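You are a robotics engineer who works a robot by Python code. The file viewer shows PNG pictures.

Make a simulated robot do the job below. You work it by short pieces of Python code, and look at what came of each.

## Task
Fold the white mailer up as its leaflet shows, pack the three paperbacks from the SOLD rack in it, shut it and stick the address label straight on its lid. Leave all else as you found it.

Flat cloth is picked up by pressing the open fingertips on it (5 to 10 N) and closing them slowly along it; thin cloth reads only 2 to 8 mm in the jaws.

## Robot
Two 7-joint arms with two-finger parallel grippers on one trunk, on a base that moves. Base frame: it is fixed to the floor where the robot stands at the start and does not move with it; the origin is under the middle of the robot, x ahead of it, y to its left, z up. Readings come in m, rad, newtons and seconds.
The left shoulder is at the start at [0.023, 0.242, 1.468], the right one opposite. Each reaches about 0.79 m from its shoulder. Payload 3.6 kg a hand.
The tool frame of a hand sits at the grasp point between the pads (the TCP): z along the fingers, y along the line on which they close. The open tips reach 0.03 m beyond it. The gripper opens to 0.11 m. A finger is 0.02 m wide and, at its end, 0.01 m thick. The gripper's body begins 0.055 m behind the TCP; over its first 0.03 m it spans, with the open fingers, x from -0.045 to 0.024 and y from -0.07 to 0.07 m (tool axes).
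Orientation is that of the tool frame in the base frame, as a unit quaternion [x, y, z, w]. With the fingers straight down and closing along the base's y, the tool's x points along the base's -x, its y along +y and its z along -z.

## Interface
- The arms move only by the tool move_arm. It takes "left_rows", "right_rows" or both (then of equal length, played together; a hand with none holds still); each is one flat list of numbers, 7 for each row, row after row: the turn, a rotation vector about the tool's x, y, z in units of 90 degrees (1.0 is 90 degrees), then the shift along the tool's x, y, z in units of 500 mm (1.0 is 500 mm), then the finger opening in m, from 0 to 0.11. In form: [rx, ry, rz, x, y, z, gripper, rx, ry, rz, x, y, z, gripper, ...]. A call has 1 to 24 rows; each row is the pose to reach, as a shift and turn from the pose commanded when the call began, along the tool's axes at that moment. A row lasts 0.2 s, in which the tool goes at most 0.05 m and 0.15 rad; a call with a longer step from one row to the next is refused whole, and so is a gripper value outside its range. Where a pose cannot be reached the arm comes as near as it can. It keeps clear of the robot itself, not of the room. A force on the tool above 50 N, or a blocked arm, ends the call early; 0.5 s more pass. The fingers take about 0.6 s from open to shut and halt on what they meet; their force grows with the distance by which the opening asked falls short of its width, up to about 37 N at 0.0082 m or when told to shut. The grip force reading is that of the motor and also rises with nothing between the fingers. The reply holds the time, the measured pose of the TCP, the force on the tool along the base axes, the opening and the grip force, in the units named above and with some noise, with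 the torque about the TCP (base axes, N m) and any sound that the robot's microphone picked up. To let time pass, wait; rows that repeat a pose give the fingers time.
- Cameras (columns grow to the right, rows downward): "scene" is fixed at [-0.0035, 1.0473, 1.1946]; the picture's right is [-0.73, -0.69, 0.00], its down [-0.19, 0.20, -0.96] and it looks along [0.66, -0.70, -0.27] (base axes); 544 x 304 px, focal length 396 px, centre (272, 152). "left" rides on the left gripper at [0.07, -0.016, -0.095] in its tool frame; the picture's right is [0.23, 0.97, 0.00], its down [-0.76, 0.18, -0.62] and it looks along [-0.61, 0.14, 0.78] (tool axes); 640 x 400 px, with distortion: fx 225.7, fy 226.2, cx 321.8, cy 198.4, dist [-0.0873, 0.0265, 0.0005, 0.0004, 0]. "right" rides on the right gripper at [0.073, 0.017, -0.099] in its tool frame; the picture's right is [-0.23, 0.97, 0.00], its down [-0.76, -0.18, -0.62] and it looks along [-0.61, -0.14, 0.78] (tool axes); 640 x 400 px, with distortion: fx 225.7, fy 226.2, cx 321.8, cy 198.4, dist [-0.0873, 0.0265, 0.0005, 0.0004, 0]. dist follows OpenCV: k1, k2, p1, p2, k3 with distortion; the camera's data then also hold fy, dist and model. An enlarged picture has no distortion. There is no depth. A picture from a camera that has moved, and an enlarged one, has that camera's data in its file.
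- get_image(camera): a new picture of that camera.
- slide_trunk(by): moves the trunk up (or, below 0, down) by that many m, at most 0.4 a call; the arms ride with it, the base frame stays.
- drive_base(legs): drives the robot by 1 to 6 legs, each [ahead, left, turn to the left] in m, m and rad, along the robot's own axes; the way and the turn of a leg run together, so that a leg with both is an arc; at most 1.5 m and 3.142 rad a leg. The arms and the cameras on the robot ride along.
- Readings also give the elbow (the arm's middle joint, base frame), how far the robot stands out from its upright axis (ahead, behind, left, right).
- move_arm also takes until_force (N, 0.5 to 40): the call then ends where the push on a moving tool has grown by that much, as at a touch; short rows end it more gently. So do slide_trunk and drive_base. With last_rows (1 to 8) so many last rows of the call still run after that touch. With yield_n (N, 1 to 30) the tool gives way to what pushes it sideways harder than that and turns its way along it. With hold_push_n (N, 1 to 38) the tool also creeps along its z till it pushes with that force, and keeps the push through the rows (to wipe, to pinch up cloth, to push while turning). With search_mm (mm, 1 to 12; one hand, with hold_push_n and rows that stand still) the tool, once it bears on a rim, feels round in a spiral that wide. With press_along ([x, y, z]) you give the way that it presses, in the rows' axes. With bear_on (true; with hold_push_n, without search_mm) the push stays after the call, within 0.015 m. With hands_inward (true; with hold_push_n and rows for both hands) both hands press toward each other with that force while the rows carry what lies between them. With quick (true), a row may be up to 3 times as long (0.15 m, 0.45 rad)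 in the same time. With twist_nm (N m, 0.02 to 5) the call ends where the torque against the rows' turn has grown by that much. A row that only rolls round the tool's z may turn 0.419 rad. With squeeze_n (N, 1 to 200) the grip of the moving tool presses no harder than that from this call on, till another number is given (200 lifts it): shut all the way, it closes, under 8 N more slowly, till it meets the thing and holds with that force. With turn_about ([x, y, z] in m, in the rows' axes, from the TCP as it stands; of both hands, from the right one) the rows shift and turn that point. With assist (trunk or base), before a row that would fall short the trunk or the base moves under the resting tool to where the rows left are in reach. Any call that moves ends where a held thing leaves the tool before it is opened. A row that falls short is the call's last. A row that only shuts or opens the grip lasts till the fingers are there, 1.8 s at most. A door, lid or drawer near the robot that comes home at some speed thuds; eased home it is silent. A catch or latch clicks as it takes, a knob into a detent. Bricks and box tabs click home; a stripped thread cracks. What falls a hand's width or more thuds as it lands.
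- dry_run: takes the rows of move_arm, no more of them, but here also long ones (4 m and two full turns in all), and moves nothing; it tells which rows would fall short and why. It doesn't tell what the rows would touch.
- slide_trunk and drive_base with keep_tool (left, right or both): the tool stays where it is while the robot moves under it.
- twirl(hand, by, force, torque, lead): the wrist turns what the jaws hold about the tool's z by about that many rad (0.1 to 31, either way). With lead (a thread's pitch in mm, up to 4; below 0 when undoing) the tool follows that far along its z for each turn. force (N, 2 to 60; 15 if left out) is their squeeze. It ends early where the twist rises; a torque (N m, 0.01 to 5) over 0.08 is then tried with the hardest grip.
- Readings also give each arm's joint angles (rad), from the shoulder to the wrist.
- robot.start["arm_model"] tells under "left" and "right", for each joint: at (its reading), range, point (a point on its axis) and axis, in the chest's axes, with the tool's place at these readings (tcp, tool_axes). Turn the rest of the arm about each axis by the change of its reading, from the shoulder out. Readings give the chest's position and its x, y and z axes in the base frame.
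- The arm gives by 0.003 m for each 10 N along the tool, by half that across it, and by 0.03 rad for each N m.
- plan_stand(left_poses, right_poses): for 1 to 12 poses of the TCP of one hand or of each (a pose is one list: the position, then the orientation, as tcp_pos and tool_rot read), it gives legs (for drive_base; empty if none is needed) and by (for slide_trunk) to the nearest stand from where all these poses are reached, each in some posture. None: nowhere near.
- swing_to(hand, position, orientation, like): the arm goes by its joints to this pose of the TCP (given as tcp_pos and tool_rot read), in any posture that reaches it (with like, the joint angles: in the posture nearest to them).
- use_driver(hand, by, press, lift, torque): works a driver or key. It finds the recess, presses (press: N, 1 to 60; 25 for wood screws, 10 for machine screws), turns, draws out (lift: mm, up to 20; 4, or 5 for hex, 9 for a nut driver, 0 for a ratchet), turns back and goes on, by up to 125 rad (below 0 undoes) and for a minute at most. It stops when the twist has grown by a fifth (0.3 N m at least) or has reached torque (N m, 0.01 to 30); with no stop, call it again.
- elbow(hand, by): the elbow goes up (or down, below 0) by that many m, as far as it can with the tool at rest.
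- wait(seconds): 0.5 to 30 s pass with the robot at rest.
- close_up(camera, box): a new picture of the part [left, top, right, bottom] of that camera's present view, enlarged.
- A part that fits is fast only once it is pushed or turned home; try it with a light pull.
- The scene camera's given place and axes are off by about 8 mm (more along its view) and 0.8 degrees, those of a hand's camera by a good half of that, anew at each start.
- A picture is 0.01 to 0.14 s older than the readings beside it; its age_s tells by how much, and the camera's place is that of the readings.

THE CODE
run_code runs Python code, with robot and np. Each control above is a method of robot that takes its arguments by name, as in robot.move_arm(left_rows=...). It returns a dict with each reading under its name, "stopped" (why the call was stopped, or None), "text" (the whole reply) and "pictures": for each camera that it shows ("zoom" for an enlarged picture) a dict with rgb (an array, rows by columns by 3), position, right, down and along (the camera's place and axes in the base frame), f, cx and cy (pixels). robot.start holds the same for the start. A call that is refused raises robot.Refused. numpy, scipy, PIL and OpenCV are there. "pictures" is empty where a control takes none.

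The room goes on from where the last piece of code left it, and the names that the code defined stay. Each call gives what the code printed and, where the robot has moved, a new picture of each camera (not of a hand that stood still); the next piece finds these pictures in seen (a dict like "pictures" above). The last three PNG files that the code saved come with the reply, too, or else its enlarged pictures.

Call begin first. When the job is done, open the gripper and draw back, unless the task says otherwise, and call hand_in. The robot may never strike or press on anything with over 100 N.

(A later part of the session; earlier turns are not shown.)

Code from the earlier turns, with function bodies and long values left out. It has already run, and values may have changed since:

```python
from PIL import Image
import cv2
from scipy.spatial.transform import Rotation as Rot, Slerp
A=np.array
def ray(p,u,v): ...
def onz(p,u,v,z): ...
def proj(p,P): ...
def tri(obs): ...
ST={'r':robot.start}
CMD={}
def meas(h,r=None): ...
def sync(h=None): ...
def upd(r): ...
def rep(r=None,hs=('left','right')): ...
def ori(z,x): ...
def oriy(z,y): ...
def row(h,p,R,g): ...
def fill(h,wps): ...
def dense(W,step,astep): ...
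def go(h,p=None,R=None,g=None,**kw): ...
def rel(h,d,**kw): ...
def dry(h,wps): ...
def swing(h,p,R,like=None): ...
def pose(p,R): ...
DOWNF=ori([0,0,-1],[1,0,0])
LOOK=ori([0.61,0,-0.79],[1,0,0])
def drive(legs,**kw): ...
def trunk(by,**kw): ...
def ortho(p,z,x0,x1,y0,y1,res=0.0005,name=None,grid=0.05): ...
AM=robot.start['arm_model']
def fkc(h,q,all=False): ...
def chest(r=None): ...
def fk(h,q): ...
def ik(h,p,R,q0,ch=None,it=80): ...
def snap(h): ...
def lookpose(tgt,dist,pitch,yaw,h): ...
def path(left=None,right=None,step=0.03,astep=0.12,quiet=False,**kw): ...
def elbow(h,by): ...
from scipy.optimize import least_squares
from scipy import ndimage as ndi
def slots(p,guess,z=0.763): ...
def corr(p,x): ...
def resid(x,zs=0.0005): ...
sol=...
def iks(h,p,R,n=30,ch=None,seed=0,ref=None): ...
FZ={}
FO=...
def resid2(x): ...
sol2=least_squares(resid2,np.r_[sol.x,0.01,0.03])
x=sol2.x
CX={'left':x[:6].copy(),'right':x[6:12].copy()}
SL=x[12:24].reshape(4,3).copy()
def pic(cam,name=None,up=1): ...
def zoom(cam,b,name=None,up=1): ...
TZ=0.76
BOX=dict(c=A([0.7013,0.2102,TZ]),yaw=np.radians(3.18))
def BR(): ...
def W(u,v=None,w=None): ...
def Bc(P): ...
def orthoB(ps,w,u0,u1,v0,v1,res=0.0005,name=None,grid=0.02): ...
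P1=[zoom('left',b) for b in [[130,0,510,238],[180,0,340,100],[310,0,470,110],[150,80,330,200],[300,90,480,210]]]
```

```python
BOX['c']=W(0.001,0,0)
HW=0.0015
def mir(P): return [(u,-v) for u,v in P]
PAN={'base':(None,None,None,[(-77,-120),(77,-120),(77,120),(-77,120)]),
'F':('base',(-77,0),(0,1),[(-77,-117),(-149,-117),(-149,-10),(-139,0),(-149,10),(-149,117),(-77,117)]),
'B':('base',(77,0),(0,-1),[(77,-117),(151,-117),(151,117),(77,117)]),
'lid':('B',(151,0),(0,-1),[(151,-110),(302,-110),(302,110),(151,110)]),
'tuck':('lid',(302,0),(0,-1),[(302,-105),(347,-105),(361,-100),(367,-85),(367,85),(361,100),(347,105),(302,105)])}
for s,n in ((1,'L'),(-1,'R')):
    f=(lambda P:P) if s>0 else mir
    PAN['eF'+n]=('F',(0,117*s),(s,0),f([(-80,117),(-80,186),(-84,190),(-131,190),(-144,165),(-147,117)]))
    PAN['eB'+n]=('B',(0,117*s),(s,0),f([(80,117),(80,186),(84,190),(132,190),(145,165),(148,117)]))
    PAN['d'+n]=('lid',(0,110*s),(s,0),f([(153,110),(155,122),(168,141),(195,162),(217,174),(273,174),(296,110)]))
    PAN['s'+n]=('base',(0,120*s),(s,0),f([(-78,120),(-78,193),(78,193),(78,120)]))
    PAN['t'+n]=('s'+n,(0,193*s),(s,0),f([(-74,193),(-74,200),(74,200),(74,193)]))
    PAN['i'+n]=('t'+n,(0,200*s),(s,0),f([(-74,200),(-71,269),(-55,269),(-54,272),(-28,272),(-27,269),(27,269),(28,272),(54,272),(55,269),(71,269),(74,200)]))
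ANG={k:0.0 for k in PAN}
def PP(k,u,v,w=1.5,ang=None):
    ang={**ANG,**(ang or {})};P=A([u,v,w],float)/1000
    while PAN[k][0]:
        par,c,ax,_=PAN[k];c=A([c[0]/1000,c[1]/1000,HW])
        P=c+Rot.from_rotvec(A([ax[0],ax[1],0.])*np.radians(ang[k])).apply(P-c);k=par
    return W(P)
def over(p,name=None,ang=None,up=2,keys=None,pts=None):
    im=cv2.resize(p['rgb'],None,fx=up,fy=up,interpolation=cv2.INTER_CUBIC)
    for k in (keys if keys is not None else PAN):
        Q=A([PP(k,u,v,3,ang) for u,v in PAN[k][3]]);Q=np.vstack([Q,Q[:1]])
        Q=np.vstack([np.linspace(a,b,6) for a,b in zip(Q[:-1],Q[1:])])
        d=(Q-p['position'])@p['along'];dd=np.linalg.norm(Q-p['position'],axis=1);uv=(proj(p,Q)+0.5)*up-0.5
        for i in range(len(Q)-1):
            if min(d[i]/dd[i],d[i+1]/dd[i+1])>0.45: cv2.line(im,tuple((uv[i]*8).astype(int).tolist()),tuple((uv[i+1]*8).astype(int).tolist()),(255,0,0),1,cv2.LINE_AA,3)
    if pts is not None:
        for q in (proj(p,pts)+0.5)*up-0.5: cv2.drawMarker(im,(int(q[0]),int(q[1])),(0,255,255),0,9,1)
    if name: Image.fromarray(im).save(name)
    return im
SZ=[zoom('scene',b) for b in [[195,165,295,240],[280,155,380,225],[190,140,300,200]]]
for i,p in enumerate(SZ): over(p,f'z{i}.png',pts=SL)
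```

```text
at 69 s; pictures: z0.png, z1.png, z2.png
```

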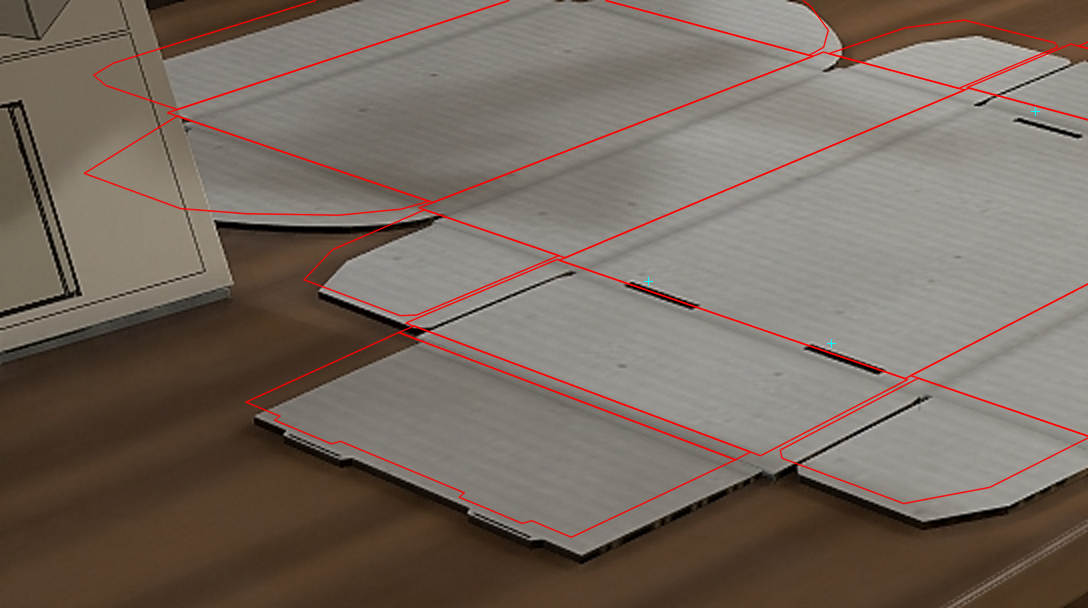

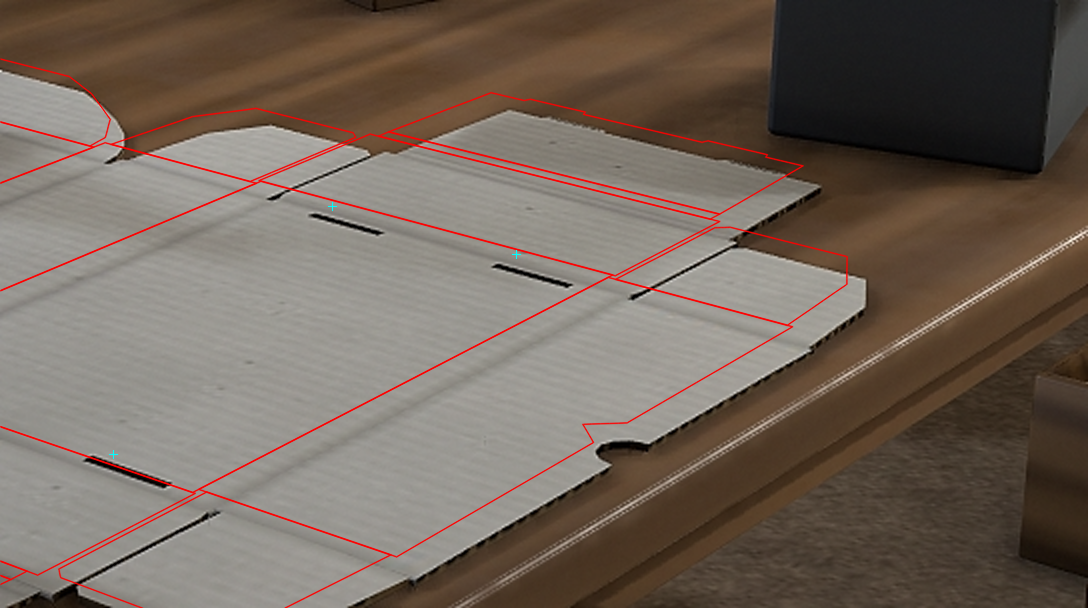

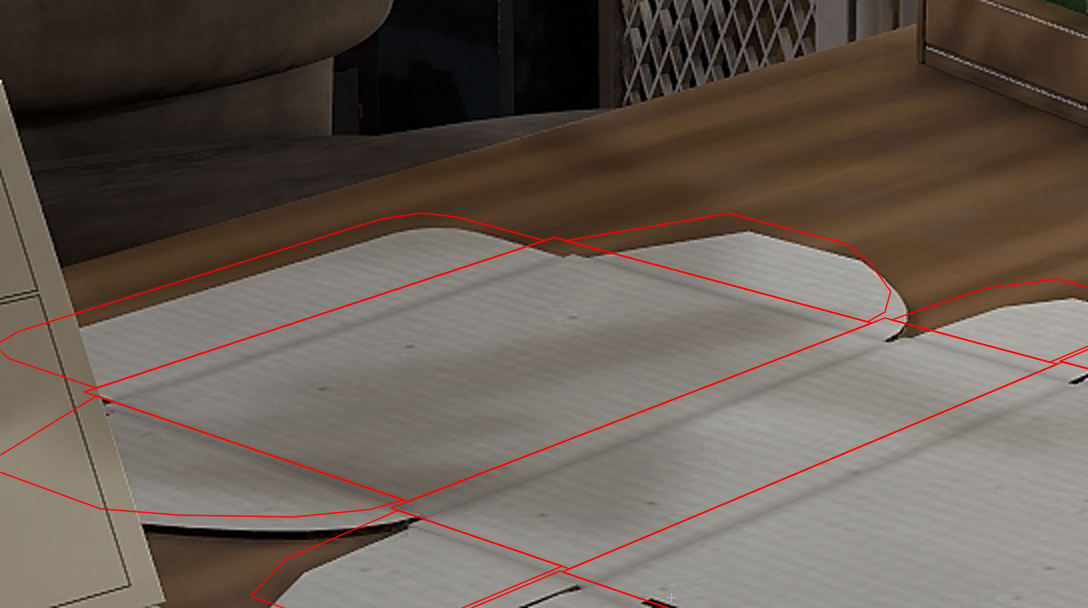

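```python
SO=[(SZ[0],SL[0],662,295),(SZ[0],SL[1],845,360),(SZ[0],SL[2],1048,128),(SZ[1],SL[1],128,472),(SZ[1],SL[2],347,223),(SZ[1],SL[3],533,275)]
SO=[(p,P,(u+.5)/2-.5,(v+.5)/2-.5) for p,P,u,v in SO]
def fitscene():
    f=lambda x:np.r_[np.concatenate([(proj(corr(p,x),P)[0]-[u,v])/1.2 for p,P,u,v in SO]),x[:3]/[0.008,0.008,0.02],x[3:]/0.014]
    s=least_squares(f,np.zeros(6));print(s.x,s.fun.round(1));return s.x
xs_=fitscene()
RAW={}
over(corr(SZ[0],xs_),'z0.png');over(corr(SZ[1],xs_),'z1.png')
go('left',[0.62,0.55,0.93],DOWNF,step=0.04)
go('left',[0.64,0.58,0.81],ori([0,0,-1],[0,1,0]),0.11,step=0.04,astep=0.14);upd(robot.wait(seconds=0.5))
SF=robot.close_up(camera='scene',box=[170,170,270,240])['pictures']['zoom'];t,R=meas('left')
SFP=t+R.apply([[0.0095*a,0.055*b,0.029] for a in (1,-1) for b in (1,-1)])
over(corr(SF,xs_),'z2.png',keys=[],pts=SFP);print(SFP)
```

```text
[-0.0044 -0.0019  0.0023  0.0027 -0.0013 -0.0087] [-0.1  0.3 -0.1 -0.2  0.6  0.  -0.   0.   0.1  0.4 -0.4 -0.6 -0.5 -0.2  0.1  0.2 -0.1 -0.6]
left p [0.6176 0.5496 0.93  ] z [ 0. -0. -1.] x [ 1.   -0.01  0.  ] F [ 0.7 -1.   0.4] w 0.1094 gf 0.0 err [-2.4 -0.4  0. ]
left p [0.6391 0.5787 0.8105] z [ 0.    0.01 -1.  ] x [-0.    1.    0.01] F [0.8 0.5 0.4] w 0.1094 gf 0.0 err [-0.9 -1.3  0.5]
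[[0.6943 0.5883 0.7817]
 [0.5843 0.5883 0.7817]
 [0.6943 0.5693 0.7815]
 [0.5843 0.5693 0.7815]]
at 75 s; pictures: scene, left, z0.png, z1.png, z2.png
```

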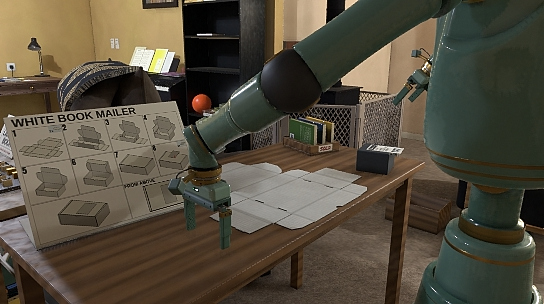

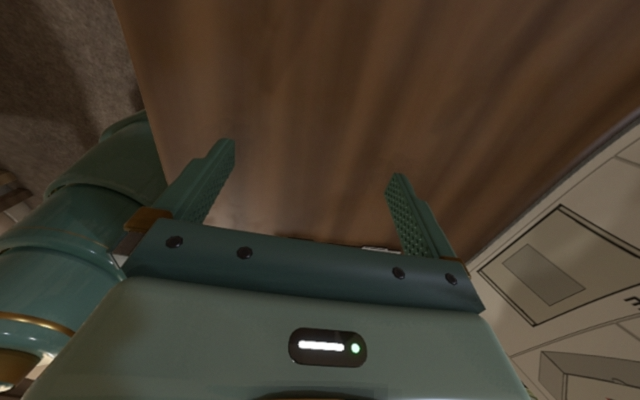

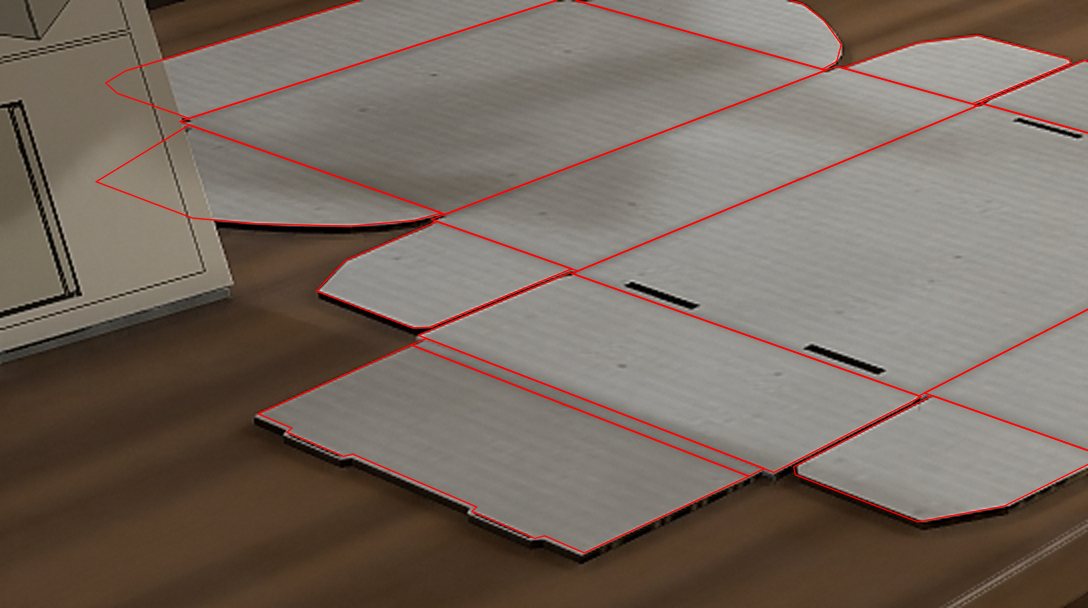

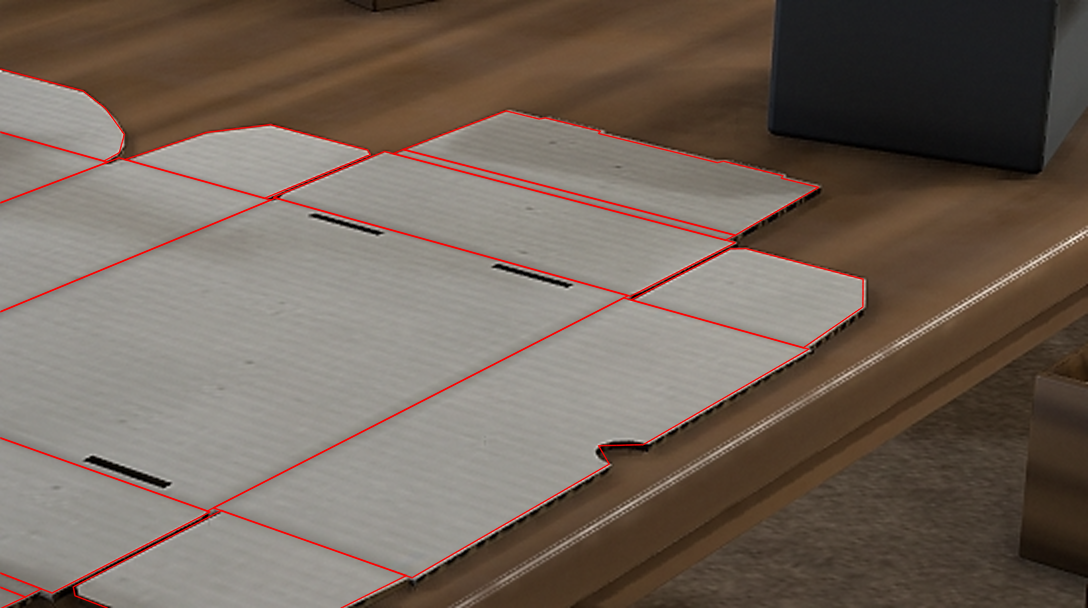

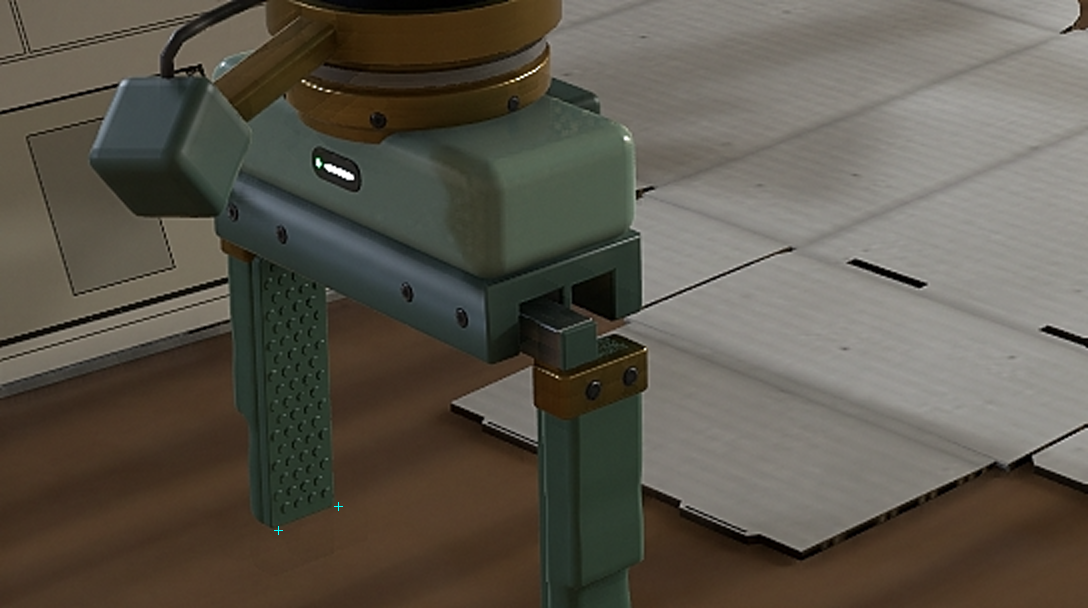

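```python
SO+=[(SF,SFP[0],(272.5)/2-.5,529.5/2-.5),(SF,SFP[2],333.5/2-.5,506.5/2-.5)]
CX['scene']=fitscene()
def D(u,v,w): return BR().apply([u,v,w])
def oB(z,x): return ori(D(*z),D(*x))
def oBy(z,y): return oriy(D(*z),D(*y))
def Wm(u,v,w): return W(u/1000,v/1000,w/1000)
def tcp_for(P,R,pt=(0,0,0.03)): return A(P)-R.apply(pt)
def tipB(h,pt=(0,0,0.03)):
    p,R=meas(h);return (Bc(p+R.apply(pt))*1000).round(1)
def tilt(deg,az):
    a=np.radians(deg);b=np.radians(az)
    return A([np.sin(a)*np.cos(b),np.sin(a)*np.sin(b),-np.cos(a)])
def bestq(h,p,R,show=3):
    S=iks(h,p,R);S2=[s for s in S if s[1][5]<0] or S
    for c,q in S2[:show]: print('  ',round(c,2),q.round(2),fk(h,q)[2][3].round(2))
    return S2[0][1] if S2 else None
go('left',[0.62,0.56,0.97],step=0.04,g=0.0)
drive([[0.02,0.04,0]]);trunk(-0.05,keep_tool='both')
RH=oB(tilt(30,-90),(0,-1,0));pH=tcp_for(Wm(10,75,3),RH,(-0.0095,0,0.029))
RF=oB((0,0,-1),(-1,0,0));pF=tcp_for(Wm(-156,-55,1),RF,(-0.0095,0,0.029))
qH=bestq('left',pH,RH);qF=bestq('right',pF,RF)
```

```text
[-0.0052  0.0004  0.008   0.0041 -0.0004 -0.0103] [-0.8  0.1 -0.3 -0.2  0.7 -0.  -0.3 -0.   0.2  0.4  0.1 -0.4  0.2  0.1  0.2  0.  -0.6  0.1  0.4  0.3 -0.  -0.7]
left p [0.6187 0.5584 0.9701] z [ 0.01  0.01 -1.  ] x [0.   1.   0.01] F [ 0.  -0.9 -0.8] w 0.0 gf 26.3 err [-1.3 -1.6  0.1]
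left p [0.6409 0.6    0.9699] z [ 0.  0. -1.] x [0. 1. 0.] F [ 0.2 -0.1  0.2] w 0.0 gf 26.0 err [0. 0. 0.]
right p [ 0.6213 -0.2079  1.019 ] z [ 0.61 -0.01 -0.79] x [0.79 0.   0.61] F [ 0.  0. -1.] w 0.1096 gf 0.0 err [0. 0. 0.]
[0.2179, 0.1937, 0.0] [0.48, 0.3, 0.587, 0.617] [0.2408, 0.1929, 1.3187]
left p [0.6392 0.5983 0.971 ] z [ 0.    0.01 -1.  ] x [0.   1.   0.01] F [-0.1  1.   0.4] w 0.0 gf 26.2 err [0. 0. 0.]
right p [ 0.6203 -0.2088  1.0218] z [ 0.61 -0.   -0.79] x [ 0.79 -0.    0.61] F [-0.1  0.6 -0.7] w 0.1096 gf 0.2 err [0. 0. 0.]
[-0.382, 0.381] [0.478, 0.3, 0.596, 0.622] [0.2491, 0.1904, 1.2713] [[0.9966, 0.0, -0.082], [0.0, 1.0, 0.0], [0.082, 0.0, 0.9966]]
   0.81 [ 0.6   0.25 -0.63  1.14  1.4  -1.47  2.37] [0.44 0.49 1.01]
   0.82 [ 0.72  0.37 -0.95  1.14  1.56 -1.26  2.39] [0.46 0.52 1.04]
   0.82 [ 0.55  0.18 -0.49  1.14  1.32 -1.56  2.35] [0.43 0.48 1.01]
   0.76 [ 0.84  0.34 -1.58  1.68  1.28 -1.68  1.87] [ 0.48 -0.13  1.05]
   0.8 [ 0.3   0.15 -0.88  1.68  0.99 -2.11  1.57] [ 0.35 -0.08  0.97]
   0.81 [ 0.28  0.13 -0.85  1.68  0.96 -2.12  1.54] [ 0.35 -0.07  0.97]
at 79 s; pictures: scene, right, left
```

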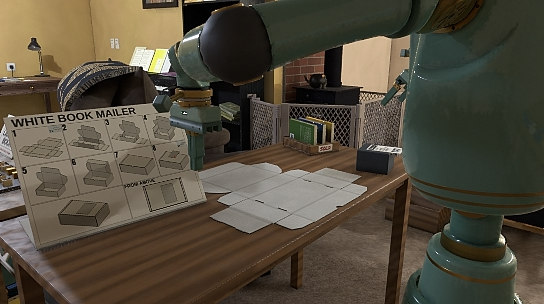

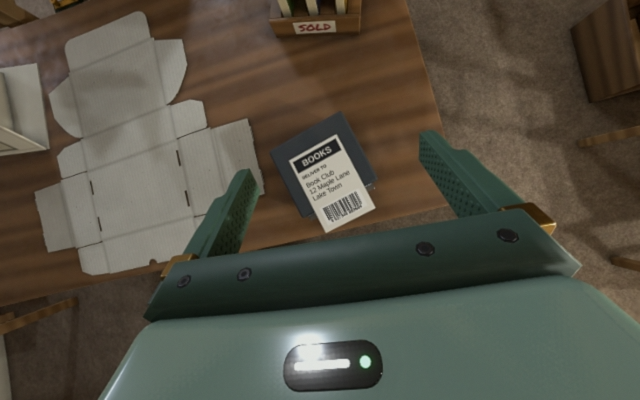

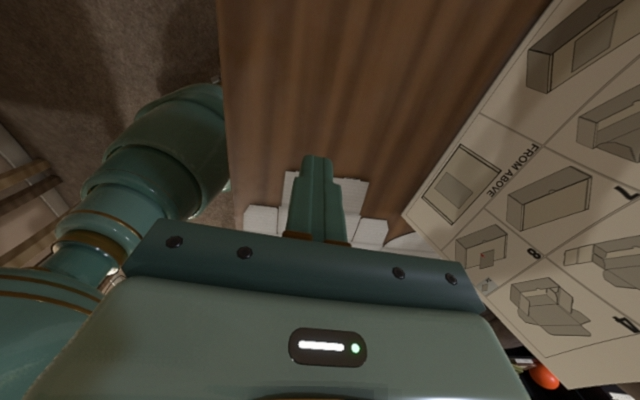

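```python
def jq(h): return A(ST['r'][h+'_joint angles'])
def nearq(h,p,R):
    q0=jq(h);best=None
    for d7 in [0,1.5,-1.5,3,-3,4.5,-4.5]:
        qs=q0.copy();qs[6]=np.clip(qs[6]+d7,-2.9,2.9)
        q,e=ik(h,p,R,qs)
        if e<1.5e-3:
            rg=A(AM[h]['range']);m=np.minimum(q-rg[:,0],rg[:,1]-q)
            c=np.sum(np.abs(q-q0)[:6])+0.3*abs(q[6]-q0[6])+np.sum(0.1/(m+0.05)**1.5)
            if best is None or c<best[0]: best=(c,q)
    return None if best is None else best[1]
def jwps(h,p,R,g=None,q=None,n=6):
    q=nearq(h,p,R) if q is None else q
    if q is None: raise Exception('no ik '+h)
    q0=jq(h);p0=CMD[h][0];w=[]
    for t in np.arange(1,n)/n:
        w.append((p0+(A(p)-p0)*t,Rot.from_matrix(fk(h,q0+(q-q0)*t)[1]),g))
    return w+[(A(p),R,g)]
def jgo(h,p,R,g=None,q=None,**kw):
    r=path(**{h:jwps(h,p,R,g,q)},step=0.045,astep=0.145,**kw)
    if r['bad']: raise Exception('jgo failed')
    return r
def settle(t=0.5,hs=()):
    r=upd(robot.wait(seconds=t))
    if hs: rep(r,hs)
    return r
def touch(h,d,f=3,step=0.004):
    r=rel(h,d,step=step,until_force=f,quiet=True);return bool(r['stopped'])
def fix(h,n=1):
    for i in range(n):
        r=settle(0.5);e=CMD[h][0]-meas(h)[0];tgt=CMD[h][0].copy()
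        go(h,tgt+e,quiet=True);CMD[h][0]=tgt
jgo('left',pH+[0,0,0.12],RH)
go('left',pH+[0,0,0.012]);touch('left',[0,0,-0.025],4);settle(0.6,['left']);print(tipB('left',(-0.0095,0,0.029)))
jgo('right',pF+[0,0,0.17],RF,0.0)
go('right',pF+D(-0.004,0,0.02));settle(0.6,['right']);print(tipB('right',(-0.0095,0,0.029)),jq('right'),jq('left'))
over(pic('left'),'z0.png');over(pic('right'),'z1.png');over(zoom('scene',[210,130,390,240]),'z2.png')
```

```text
left p [0.7082 0.2916 0.9118] z [ 0.03 -0.5  -0.87] x [ 0.05 -0.87  0.5 ] F [-0.4  0.3  0.8] w 0.0 gf 26.2 err [ 0.4 -0.4 -1.1]
left p [0.7083 0.2924 0.8038] z [ 0.03 -0.5  -0.87] x [ 0.05 -0.87  0.5 ] F [-0.5  0.1  1.2] w 0.0 gf 26.5 err [ 0.5  0.4 -1.1]
left p [0.7087 0.2918 0.7935] z [ 0.03 -0.5  -0.87] x [ 0.05 -0.87  0.5 ] F [0.2 0.8 1.9] w 0.0 gf 26.5 err [0. 0. 0.]
STOP: stopped in row 5 (left hand): the force on the tool changed by as much as was asked; the commanded pose now lies on the row's line, as far along as the tool got ["stopped in row 5 (left hand): the force on the tool changed by as much as was asked; the commanded pose now lies on the row's line, as far along as the tool got"]
left p [0.7085 0.2921 0.7935] z [ 0.03 -0.5  -0.87] x [ 0.05 -0.86  0.5 ] F [ 0.  -1.7  1.8] w 0.0 gf 26.7 err [-0.2  0.3  0. ]
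[10.8 75.1  3.6]
right p [0.5413 0.1452 0.9584] z [ 0.  0. -1.] x [-1.   -0.05 -0.  ] F [0.3 0.4 0.7] w 0.0 gf 26.6 err [ 1.2 -1.  -1.6]
right p [0.5363 0.1462 0.8091] z [ 0.  0. -1.] x [-1.   -0.06 -0.  ] F [-0.3 -0.7  0.7] w 0.0 gf 26.7 err [ 0.2  0.3 -0.9]
right p [0.5363 0.146  0.8094] z [ 0.  0. -1.] x [-1.   -0.05 -0.  ] F [0.1 0.  1.1] w 0.0 gf 27.0 err [ 0.2  0.1 -0.6]
[-159.7  -55.    20.4] [ 0.782  0.354 -1.478  1.758  1.295 -1.815  1.909] [ 0.824  0.426 -1.166  1.145  1.665 -1.136  2.395]
at 96 s; pictures: scene, right, left, z0.png, z1.png, z2.png
```

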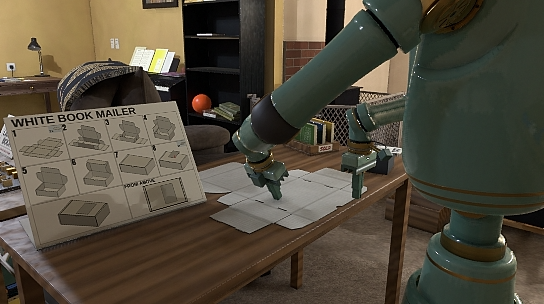

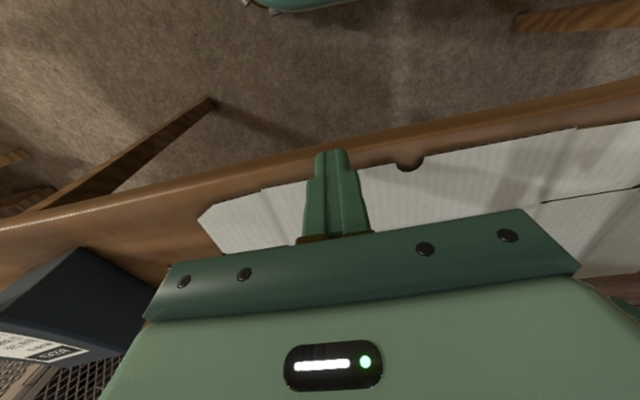

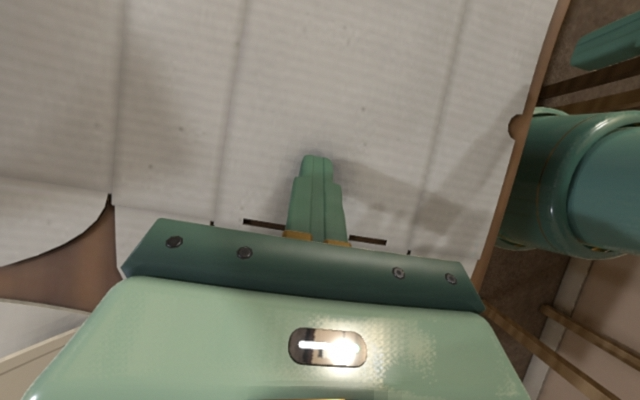

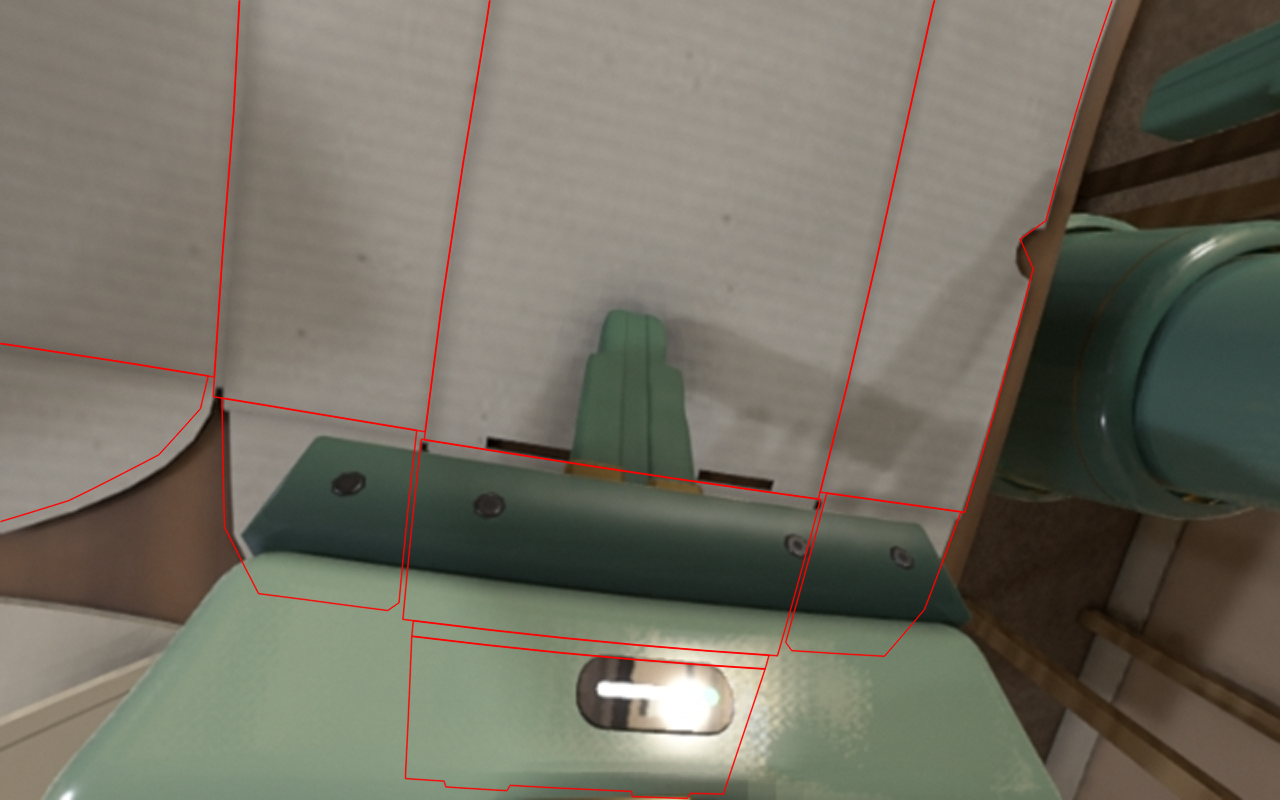

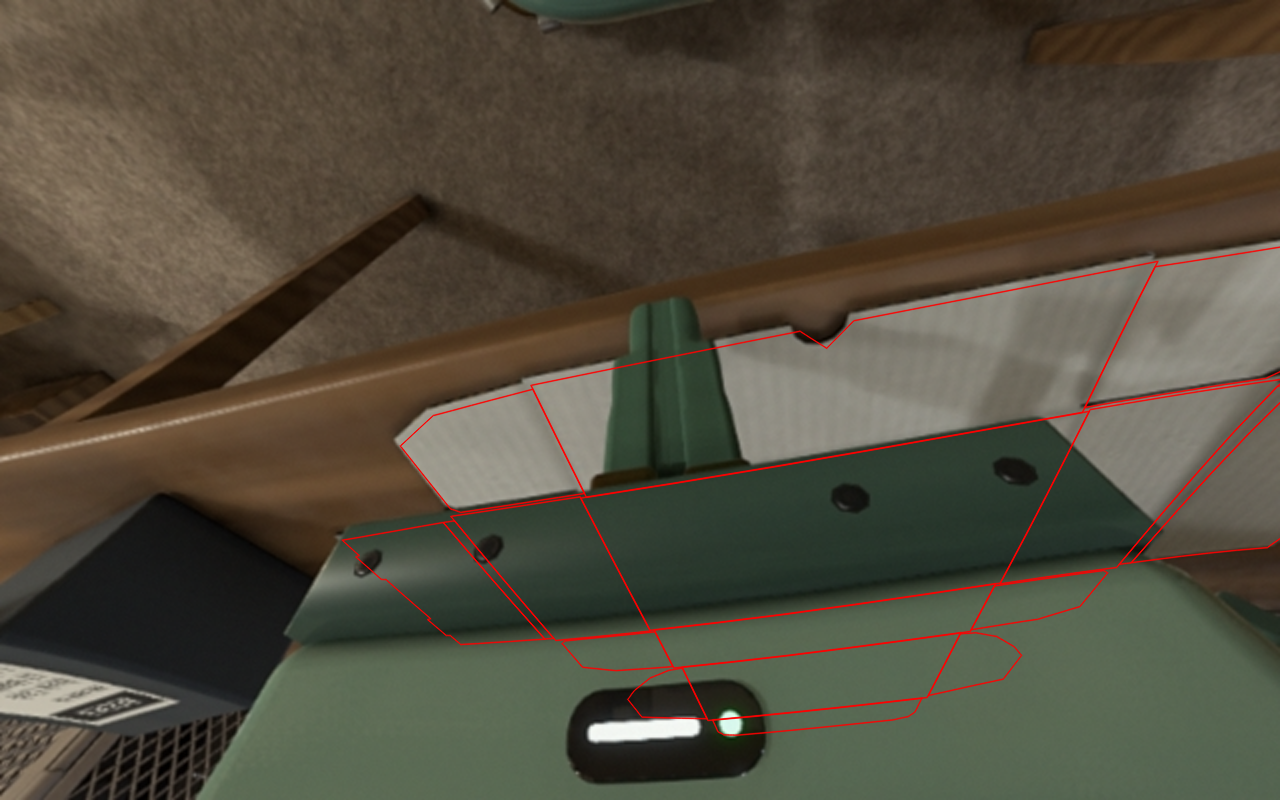

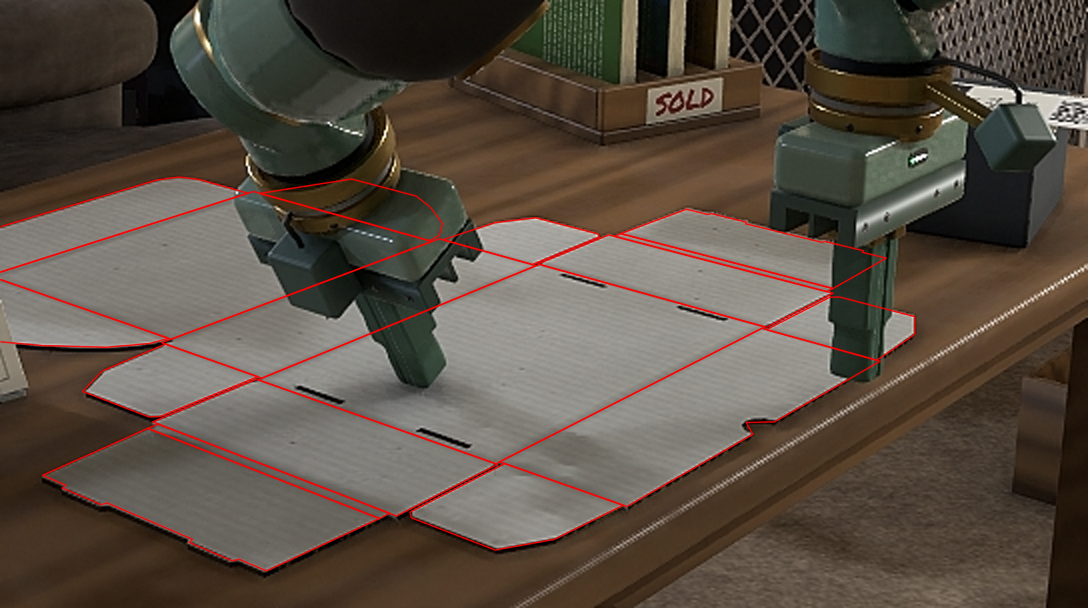

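```python
def rep(r=None,hs=('left','right')):
    r=r or ST['r']
    for h in hs:
        p,R=meas(h,r)
        print(h[0],'tipB',tipB(h),'FB',BR().inv().apply(r[h+'_force']).round(1),'w',r[h+'_grip_width'],'gf',r[h+'_gripper_force'],'err',((p-CMD[h][0])*1000).round(1))
    extra=[l[:170] for l in r['text'].split('\n') if not l.startswith(('left_','right_','time_s','trunk travel','robot x','stands out','chest ')) and 'changed by as much' not in l]
    if extra: print('  >>',extra)
EDG=(-0.0095,0,0.029)
rel('left',[0,0,-0.0015]);
go('right',tcp_for(Wm(-155,-55,6),RF,EDG));touch('right',[0,0,-0.012],2,0.002);settle(0.6,['right'])
rel('right',[0,0,0.0008])
touch('right',D(0.012,0,0),2.5,0.002);settle(0.6,['left','right']);print(tipB('right',EDG))
p0=CMD['right'][0].copy()
for a in [5,10,20]:
    t=np.radians(a);go('right',p0+D(0.072*(1-np.cos(t))+0.0005,0,0.072*np.sin(t)),step=0.003);settle(0.6,['left','right'])
over(zoom('scene',[270,150,390,230]),'z2.png',ang={'F':20})
```

```text
l tipB [10.8 67.5  7.7] FB [-1.5  0.7  4.7] w 0.0 gf 25.9 err [-0.2  1.4  1.7]
  >> ["left joints allow a turn about the tool's z of: [5.236, -0.524]"]
r tipB [-164.7  -55.3    4.4] FB [-0.  -0.6  0.7] w 0.0 gf 26.6 err [-0.3 -0.2 -0.6]
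  >> ["right joints allow a turn about the tool's z of: [1.222, -4.887]"]
r tipB [-163.6  -55.4    0.7] FB [-0.1 -0.4  0.8] w 0.0 gf 26.9 err [0. 0. 0.]
  >> ["right joints allow a turn about the tool's z of: [1.222, -4.887]"]
r tipB [-163.6  -55.4    0.7] FB [-0.6  0.1  0.8] w 0.0 gf 26.7 err [0. 0. 0.]
r tipB [-164.2  -57.     0.2] FB [0.1 0.2 0.8] w 0.0 gf 26.8 err [-0.5 -1.7 -1.3]
  >> ["right joints allow a turn about the tool's z of: [1.222, -4.887]"]
r tipB [-157.6  -54.1   -0.1] FB [-0.3 -0.3  0.4] w 0.0 gf 26.4 err [0. 0. 0.]
  >> ["right joints allow a turn about the tool's z of: [1.571, -4.887]"]
l tipB [10.2 67.6  8. ] FB [-0.9 -0.   1.4] w 0.0 gf 26.2 err [-0.8  1.5  2. ]
r tipB [-157.3  -54.8    1.2] FB [-0.4  0.1 -0.1] w 0.0 gf 26.7 err [ 0.4 -0.7  1.3]
[-147.8  -54.8    2.2]
r tipB [-156.2  -55.2    6.9] FB [ 0.5 -1.2  0.4] w 0.0 gf 26.3 err [ 0.7 -1.1  0.7]
  >> ["right joints allow a turn about the tool's z of: [1.222, -4.887]"]
l tipB [10.3 67.6  8. ] FB [-1.3 -0.7  0.8] w 0.0 gf 26.7 err [-0.7  1.5  2. ]
r tipB [-156.1  -55.3    6.7] FB [0.4 0.3 0. ] w 0.0 gf 27.0 err [ 0.8 -1.1  0.5]
r tipB [-155.2  -55.1   12.2] FB [ 1.   0.9 -0.2] w 0.0 gf 27.2 err [ 0.9 -1.  -0.2]
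  >> ["right joints allow a turn about the tool's z of: [1.222, -4.887]"]
l tipB [10.3 67.6  8. ] FB [-0.9  0.   0.5] w 0.0 gf 26.5 err [-0.7  1.5  2. ]
r tipB [-155.4  -55.    12. ] FB [0.1 0.2 0.2] w 0.0 gf 26.3 err [ 0.7 -0.9 -0.4]
r tipB [-152.5  -55.4   24.5] FB [ 0.6 -0.1  0.1] w 0.0 gf 26.7 err [ 0.4 -1.3 -0. ]
  >> ["right joints allow a turn about the tool's z of: [1.571, -4.887]"]
l tipB [10.3 67.6  8. ] FB [-0.  -0.9  2.4] w 0.0 gf 26.3 err [-0.7  1.5  2. ]
r tipB [-152.5  -55.2   24.4] FB [ 0.1  0.8 -0.7] w 0.0 gf 25.8 err [ 0.4 -1.1 -0.1]
at 107 s; pictures: scene, right, z2.png
```

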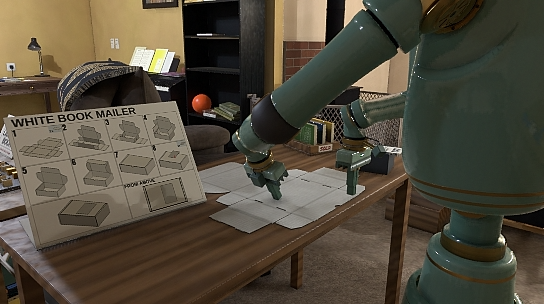

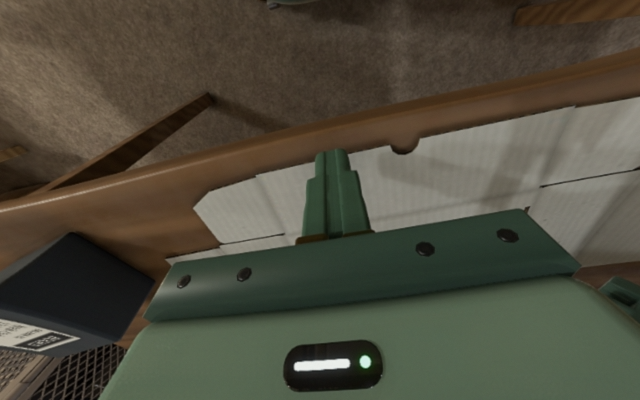

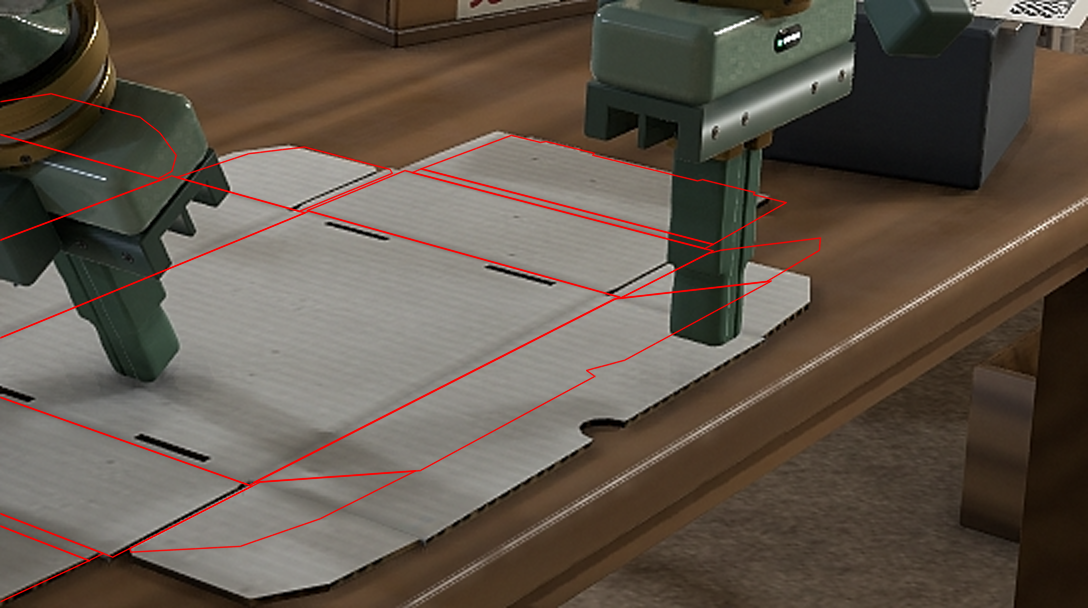

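```python
def rep(r=None,hs=('left','right')):
    r=r or ST['r']
    for h in hs:
        p,R=meas(h,r)
        print(h[0],'tipB',tipB(h),'FB',BR().inv().apply(r[h+'_force']).round(1),'w',r[h+'_grip_width'],'gf',r[h+'_gripper_force'],'err',((p-CMD[h][0])*1000).round(1))
    extra=[l[:200] for l in r['text'].split('\n') if not l.startswith(('left_','right_','time_s','trunk travel','robot x','stands out','chest ')) and 'changed by as much' not in l and 'joints allow' not in l]
    if extra: print('  >>',extra)
SLB=A([[40.5,114],[-40.5,114],[40.5,-114],[-40.5,-114]])
def findslots(p,rad=22):
    out={}
    for i,(u,v) in enumerate(SLB):
        res=0.0004;u0,u1,v0,v1=(u-17-rad)/1e3,(u+17+rad)/1e3,(v-rad)/1e3,(v+rad)/1e3
        im=orthoB(p,0.003,u0,u1,v0,v1,res,grid=0).astype(float).mean(2)
        bg=np.percentile(im,70);lab,n=ndi.label(im<bg*0.55)
        for k in range(1,n+1):
            ii,jj=np.nonzero(lab==k)
            if len(ii)<100: continue
            ev=np.sqrt(np.linalg.eigvalsh(np.cov(ii,jj))*12)*res
            if 0.027<ev[1]<0.035 and ev[0]<0.008 and ii.min()>0 and jj.min()>0 and ii.max()<im.shape[0]-1 and jj.max()<im.shape[1]-1:
                out[i]=W(u1-ii.mean()*res,v1-jj.mean()*res,0)
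    return out
def locate(ps,rad=22):
    a=[];b=[]
    for p in ps:
        s=findslots(p,rad);print(p['cam'],{k:(Bc(v)[:2]*1000-SLB[k]).round(1) for k,v in s.items()})
        for k,v in s.items(): a.append(SLB[k]/1000);b.append(v[:2])
    a=A(a);b=A(b)
    if len(a)<2 or np.ptp(a,axis=0).max()<0.05: print('not located');return False
    a0=a-a.mean(0);b0=b-b.mean(0);yaw=np.arctan2(np.sum(a0[:,0]*b0[:,1]-a0[:,1]*b0[:,0]),np.sum(a0*b0))
    BOX['yaw']=yaw;BOX['c']=np.r_[b.mean(0)-BR().apply([*a.mean(0),0])[:2],TZ];print('BOX',BOX['c'],np.degrees(yaw).round(2));return True
def fit(obs,free=(),pose=True):
    free=list(free);x0=np.r_[BOX['c'][:2]*1000,np.degrees(BOX['yaw']),[ANG[k] for k in free]]
    def setx(x):
        if pose: BOX['c']=A([x[0]/1000,x[1]/1000,TZ]);BOX['yaw']=np.radians(x[2])
        for k,a in zip(free,x[3:]): ANG[k]=float(a)
    def f(x):
        setx(x);o=[]
        for p,k,uvw,px in obs:
            P=PP(k,*uvw);d=(P-p['position'])@p['along']
            o+=list((proj(p,P)[0]-((A(px[:2])+.5)/(px[2] if len(px)>2 else 2)-.5))*d/p['f']*1000)
        return np.r_[o,(x-x0)*0.01]
    s=least_squares(f,x0);setx(s.x);print('BOX',BOX['c'],np.degrees(BOX['yaw']).round(2),{k:round(ANG[k],1) for k in free},'res mm',s.fun[:2*len(obs)].round(1))
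SB=[200,120,390,240]
path(left=[(CMD['left'][0]+[0,0,0.05],None,0.09)],right=[(CMD['right'][0]+[-0.02,0,0.04],)])
p=zoom('scene',[230,160,370,235]);locate([p]);over(p,'z0.png')
```

```text
l tipB [12.1 67.5 57.5] FB [0.  0.6 0.3] w 0.0896 gf 0.1 err [1.  1.4 1.5]
r tipB [-172.8  -55.8   66.1] FB [-0.3  1.2  0.4] w 0.0 gf 26.1 err [ 0.1 -2.8  1.6]
scene {0: array([2.7, 0.7]), 1: array([ 3.1, -0.7]), 2: array([6.3, 0.9]), 3: array([ 6.8, -0.5])}
BOX [0.707  0.2106 0.76  ] 4.1
at 107 s; pictures: scene, right, left, z0.png
```

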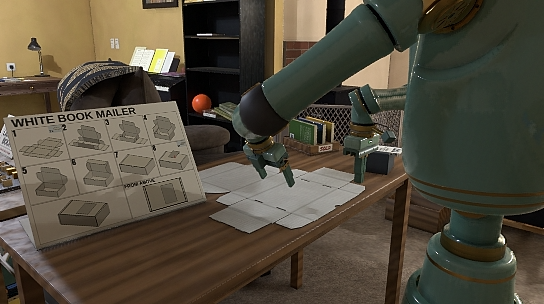

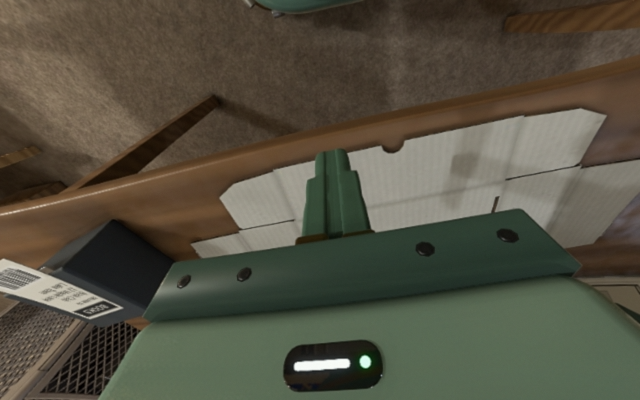

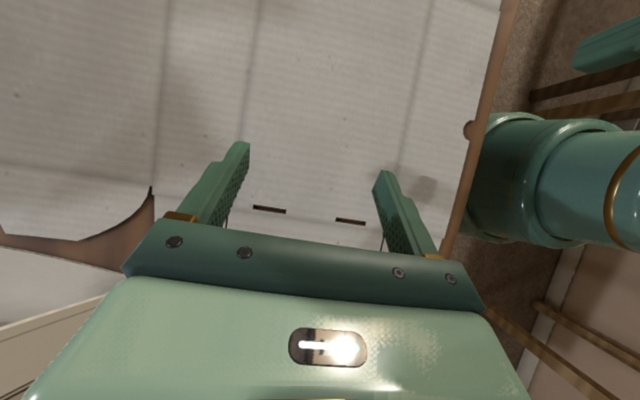

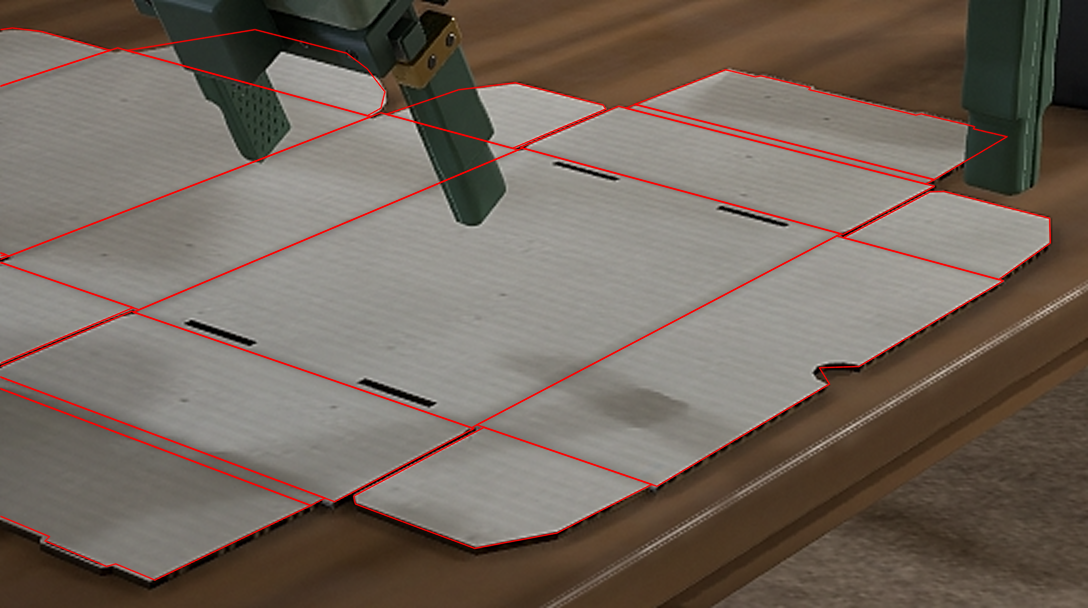

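```python
def bear(h,f=12,d=(0,0,-1),n=6,g=None):
    p,R,g0=CMD[h];g=g0 if g is None else g
    r=upd(robot.move_arm(**{h+'_rows':[0,0,0,0,0,0,float(g)]*n},hold_push_n=f,bear_on=True,press_along=[float(v) for v in R.inv().apply(d)]))
    sync(h);CMD[h][2]=g;rep(r,[h]);return r
RH=oB(tilt(30,-90),(0,-1,0))
go('left',tcp_for(Wm(25,75,7),RH,EDG),RH,0.06);bear('left',12)
RF=oB((0,0,-1),(-1,0,0))
go('right',tcp_for(Wm(-156,-40,6),RF,EDG),RF);touch('right',[0,0,-0.012],2,0.002);settle(0.6,['right'])
touch('right',D(0.012,0,0.0005),3,0.002);settle(0.6,['left','right']);print(tipB('right',EDG))
over(zoom('scene',[270,150,390,230]),'z2.png')
```

```text
l tipB [25.2 67.4 12.8] FB [-0.7 -0.1  0.8] w 0.0595 gf 0.1 err [0.3 1.1 1.9]
l tipB [25.1 67.3  8. ] FB [-2.1  2.9 10.9] w 0.0594 gf 0.1 err [0. 0. 0.]
r tipB [-164.5  -41.9    6.5] FB [-0.4 -0.1  0. ] w 0.0 gf 26.3 err [ 1.1 -1.8  1.5]
r tipB [-165.4  -40.8   -0.2] FB [ 1.2 -1.   0.5] w 0.0 gf 25.7 err [0. 0. 0.]
r tipB [-165.4  -40.8   -0.2] FB [-0.4  0.1  0.8] w 0.0 gf 26.6 err [0. 0. 0.]
r tipB [-160.4  -41.1    0.8] FB [-0.1  0.9 -0.1] w 0.0 gf 26.0 err [0. 0. 0.]
l tipB [25.2 67.3  8. ] FB [-2.1  2.6 12.6] w 0.0594 gf 0.1 err [0.1 0.  0. ]
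r tipB [-160.6  -41.     0.7] FB [-0.1  0.1  0.8] w 0.0 gf 26.0 err [-0.2  0.  -0.1]
[-151.1  -41.1    1.7]
at 115 s; pictures: scene, right, left, z2.png
```

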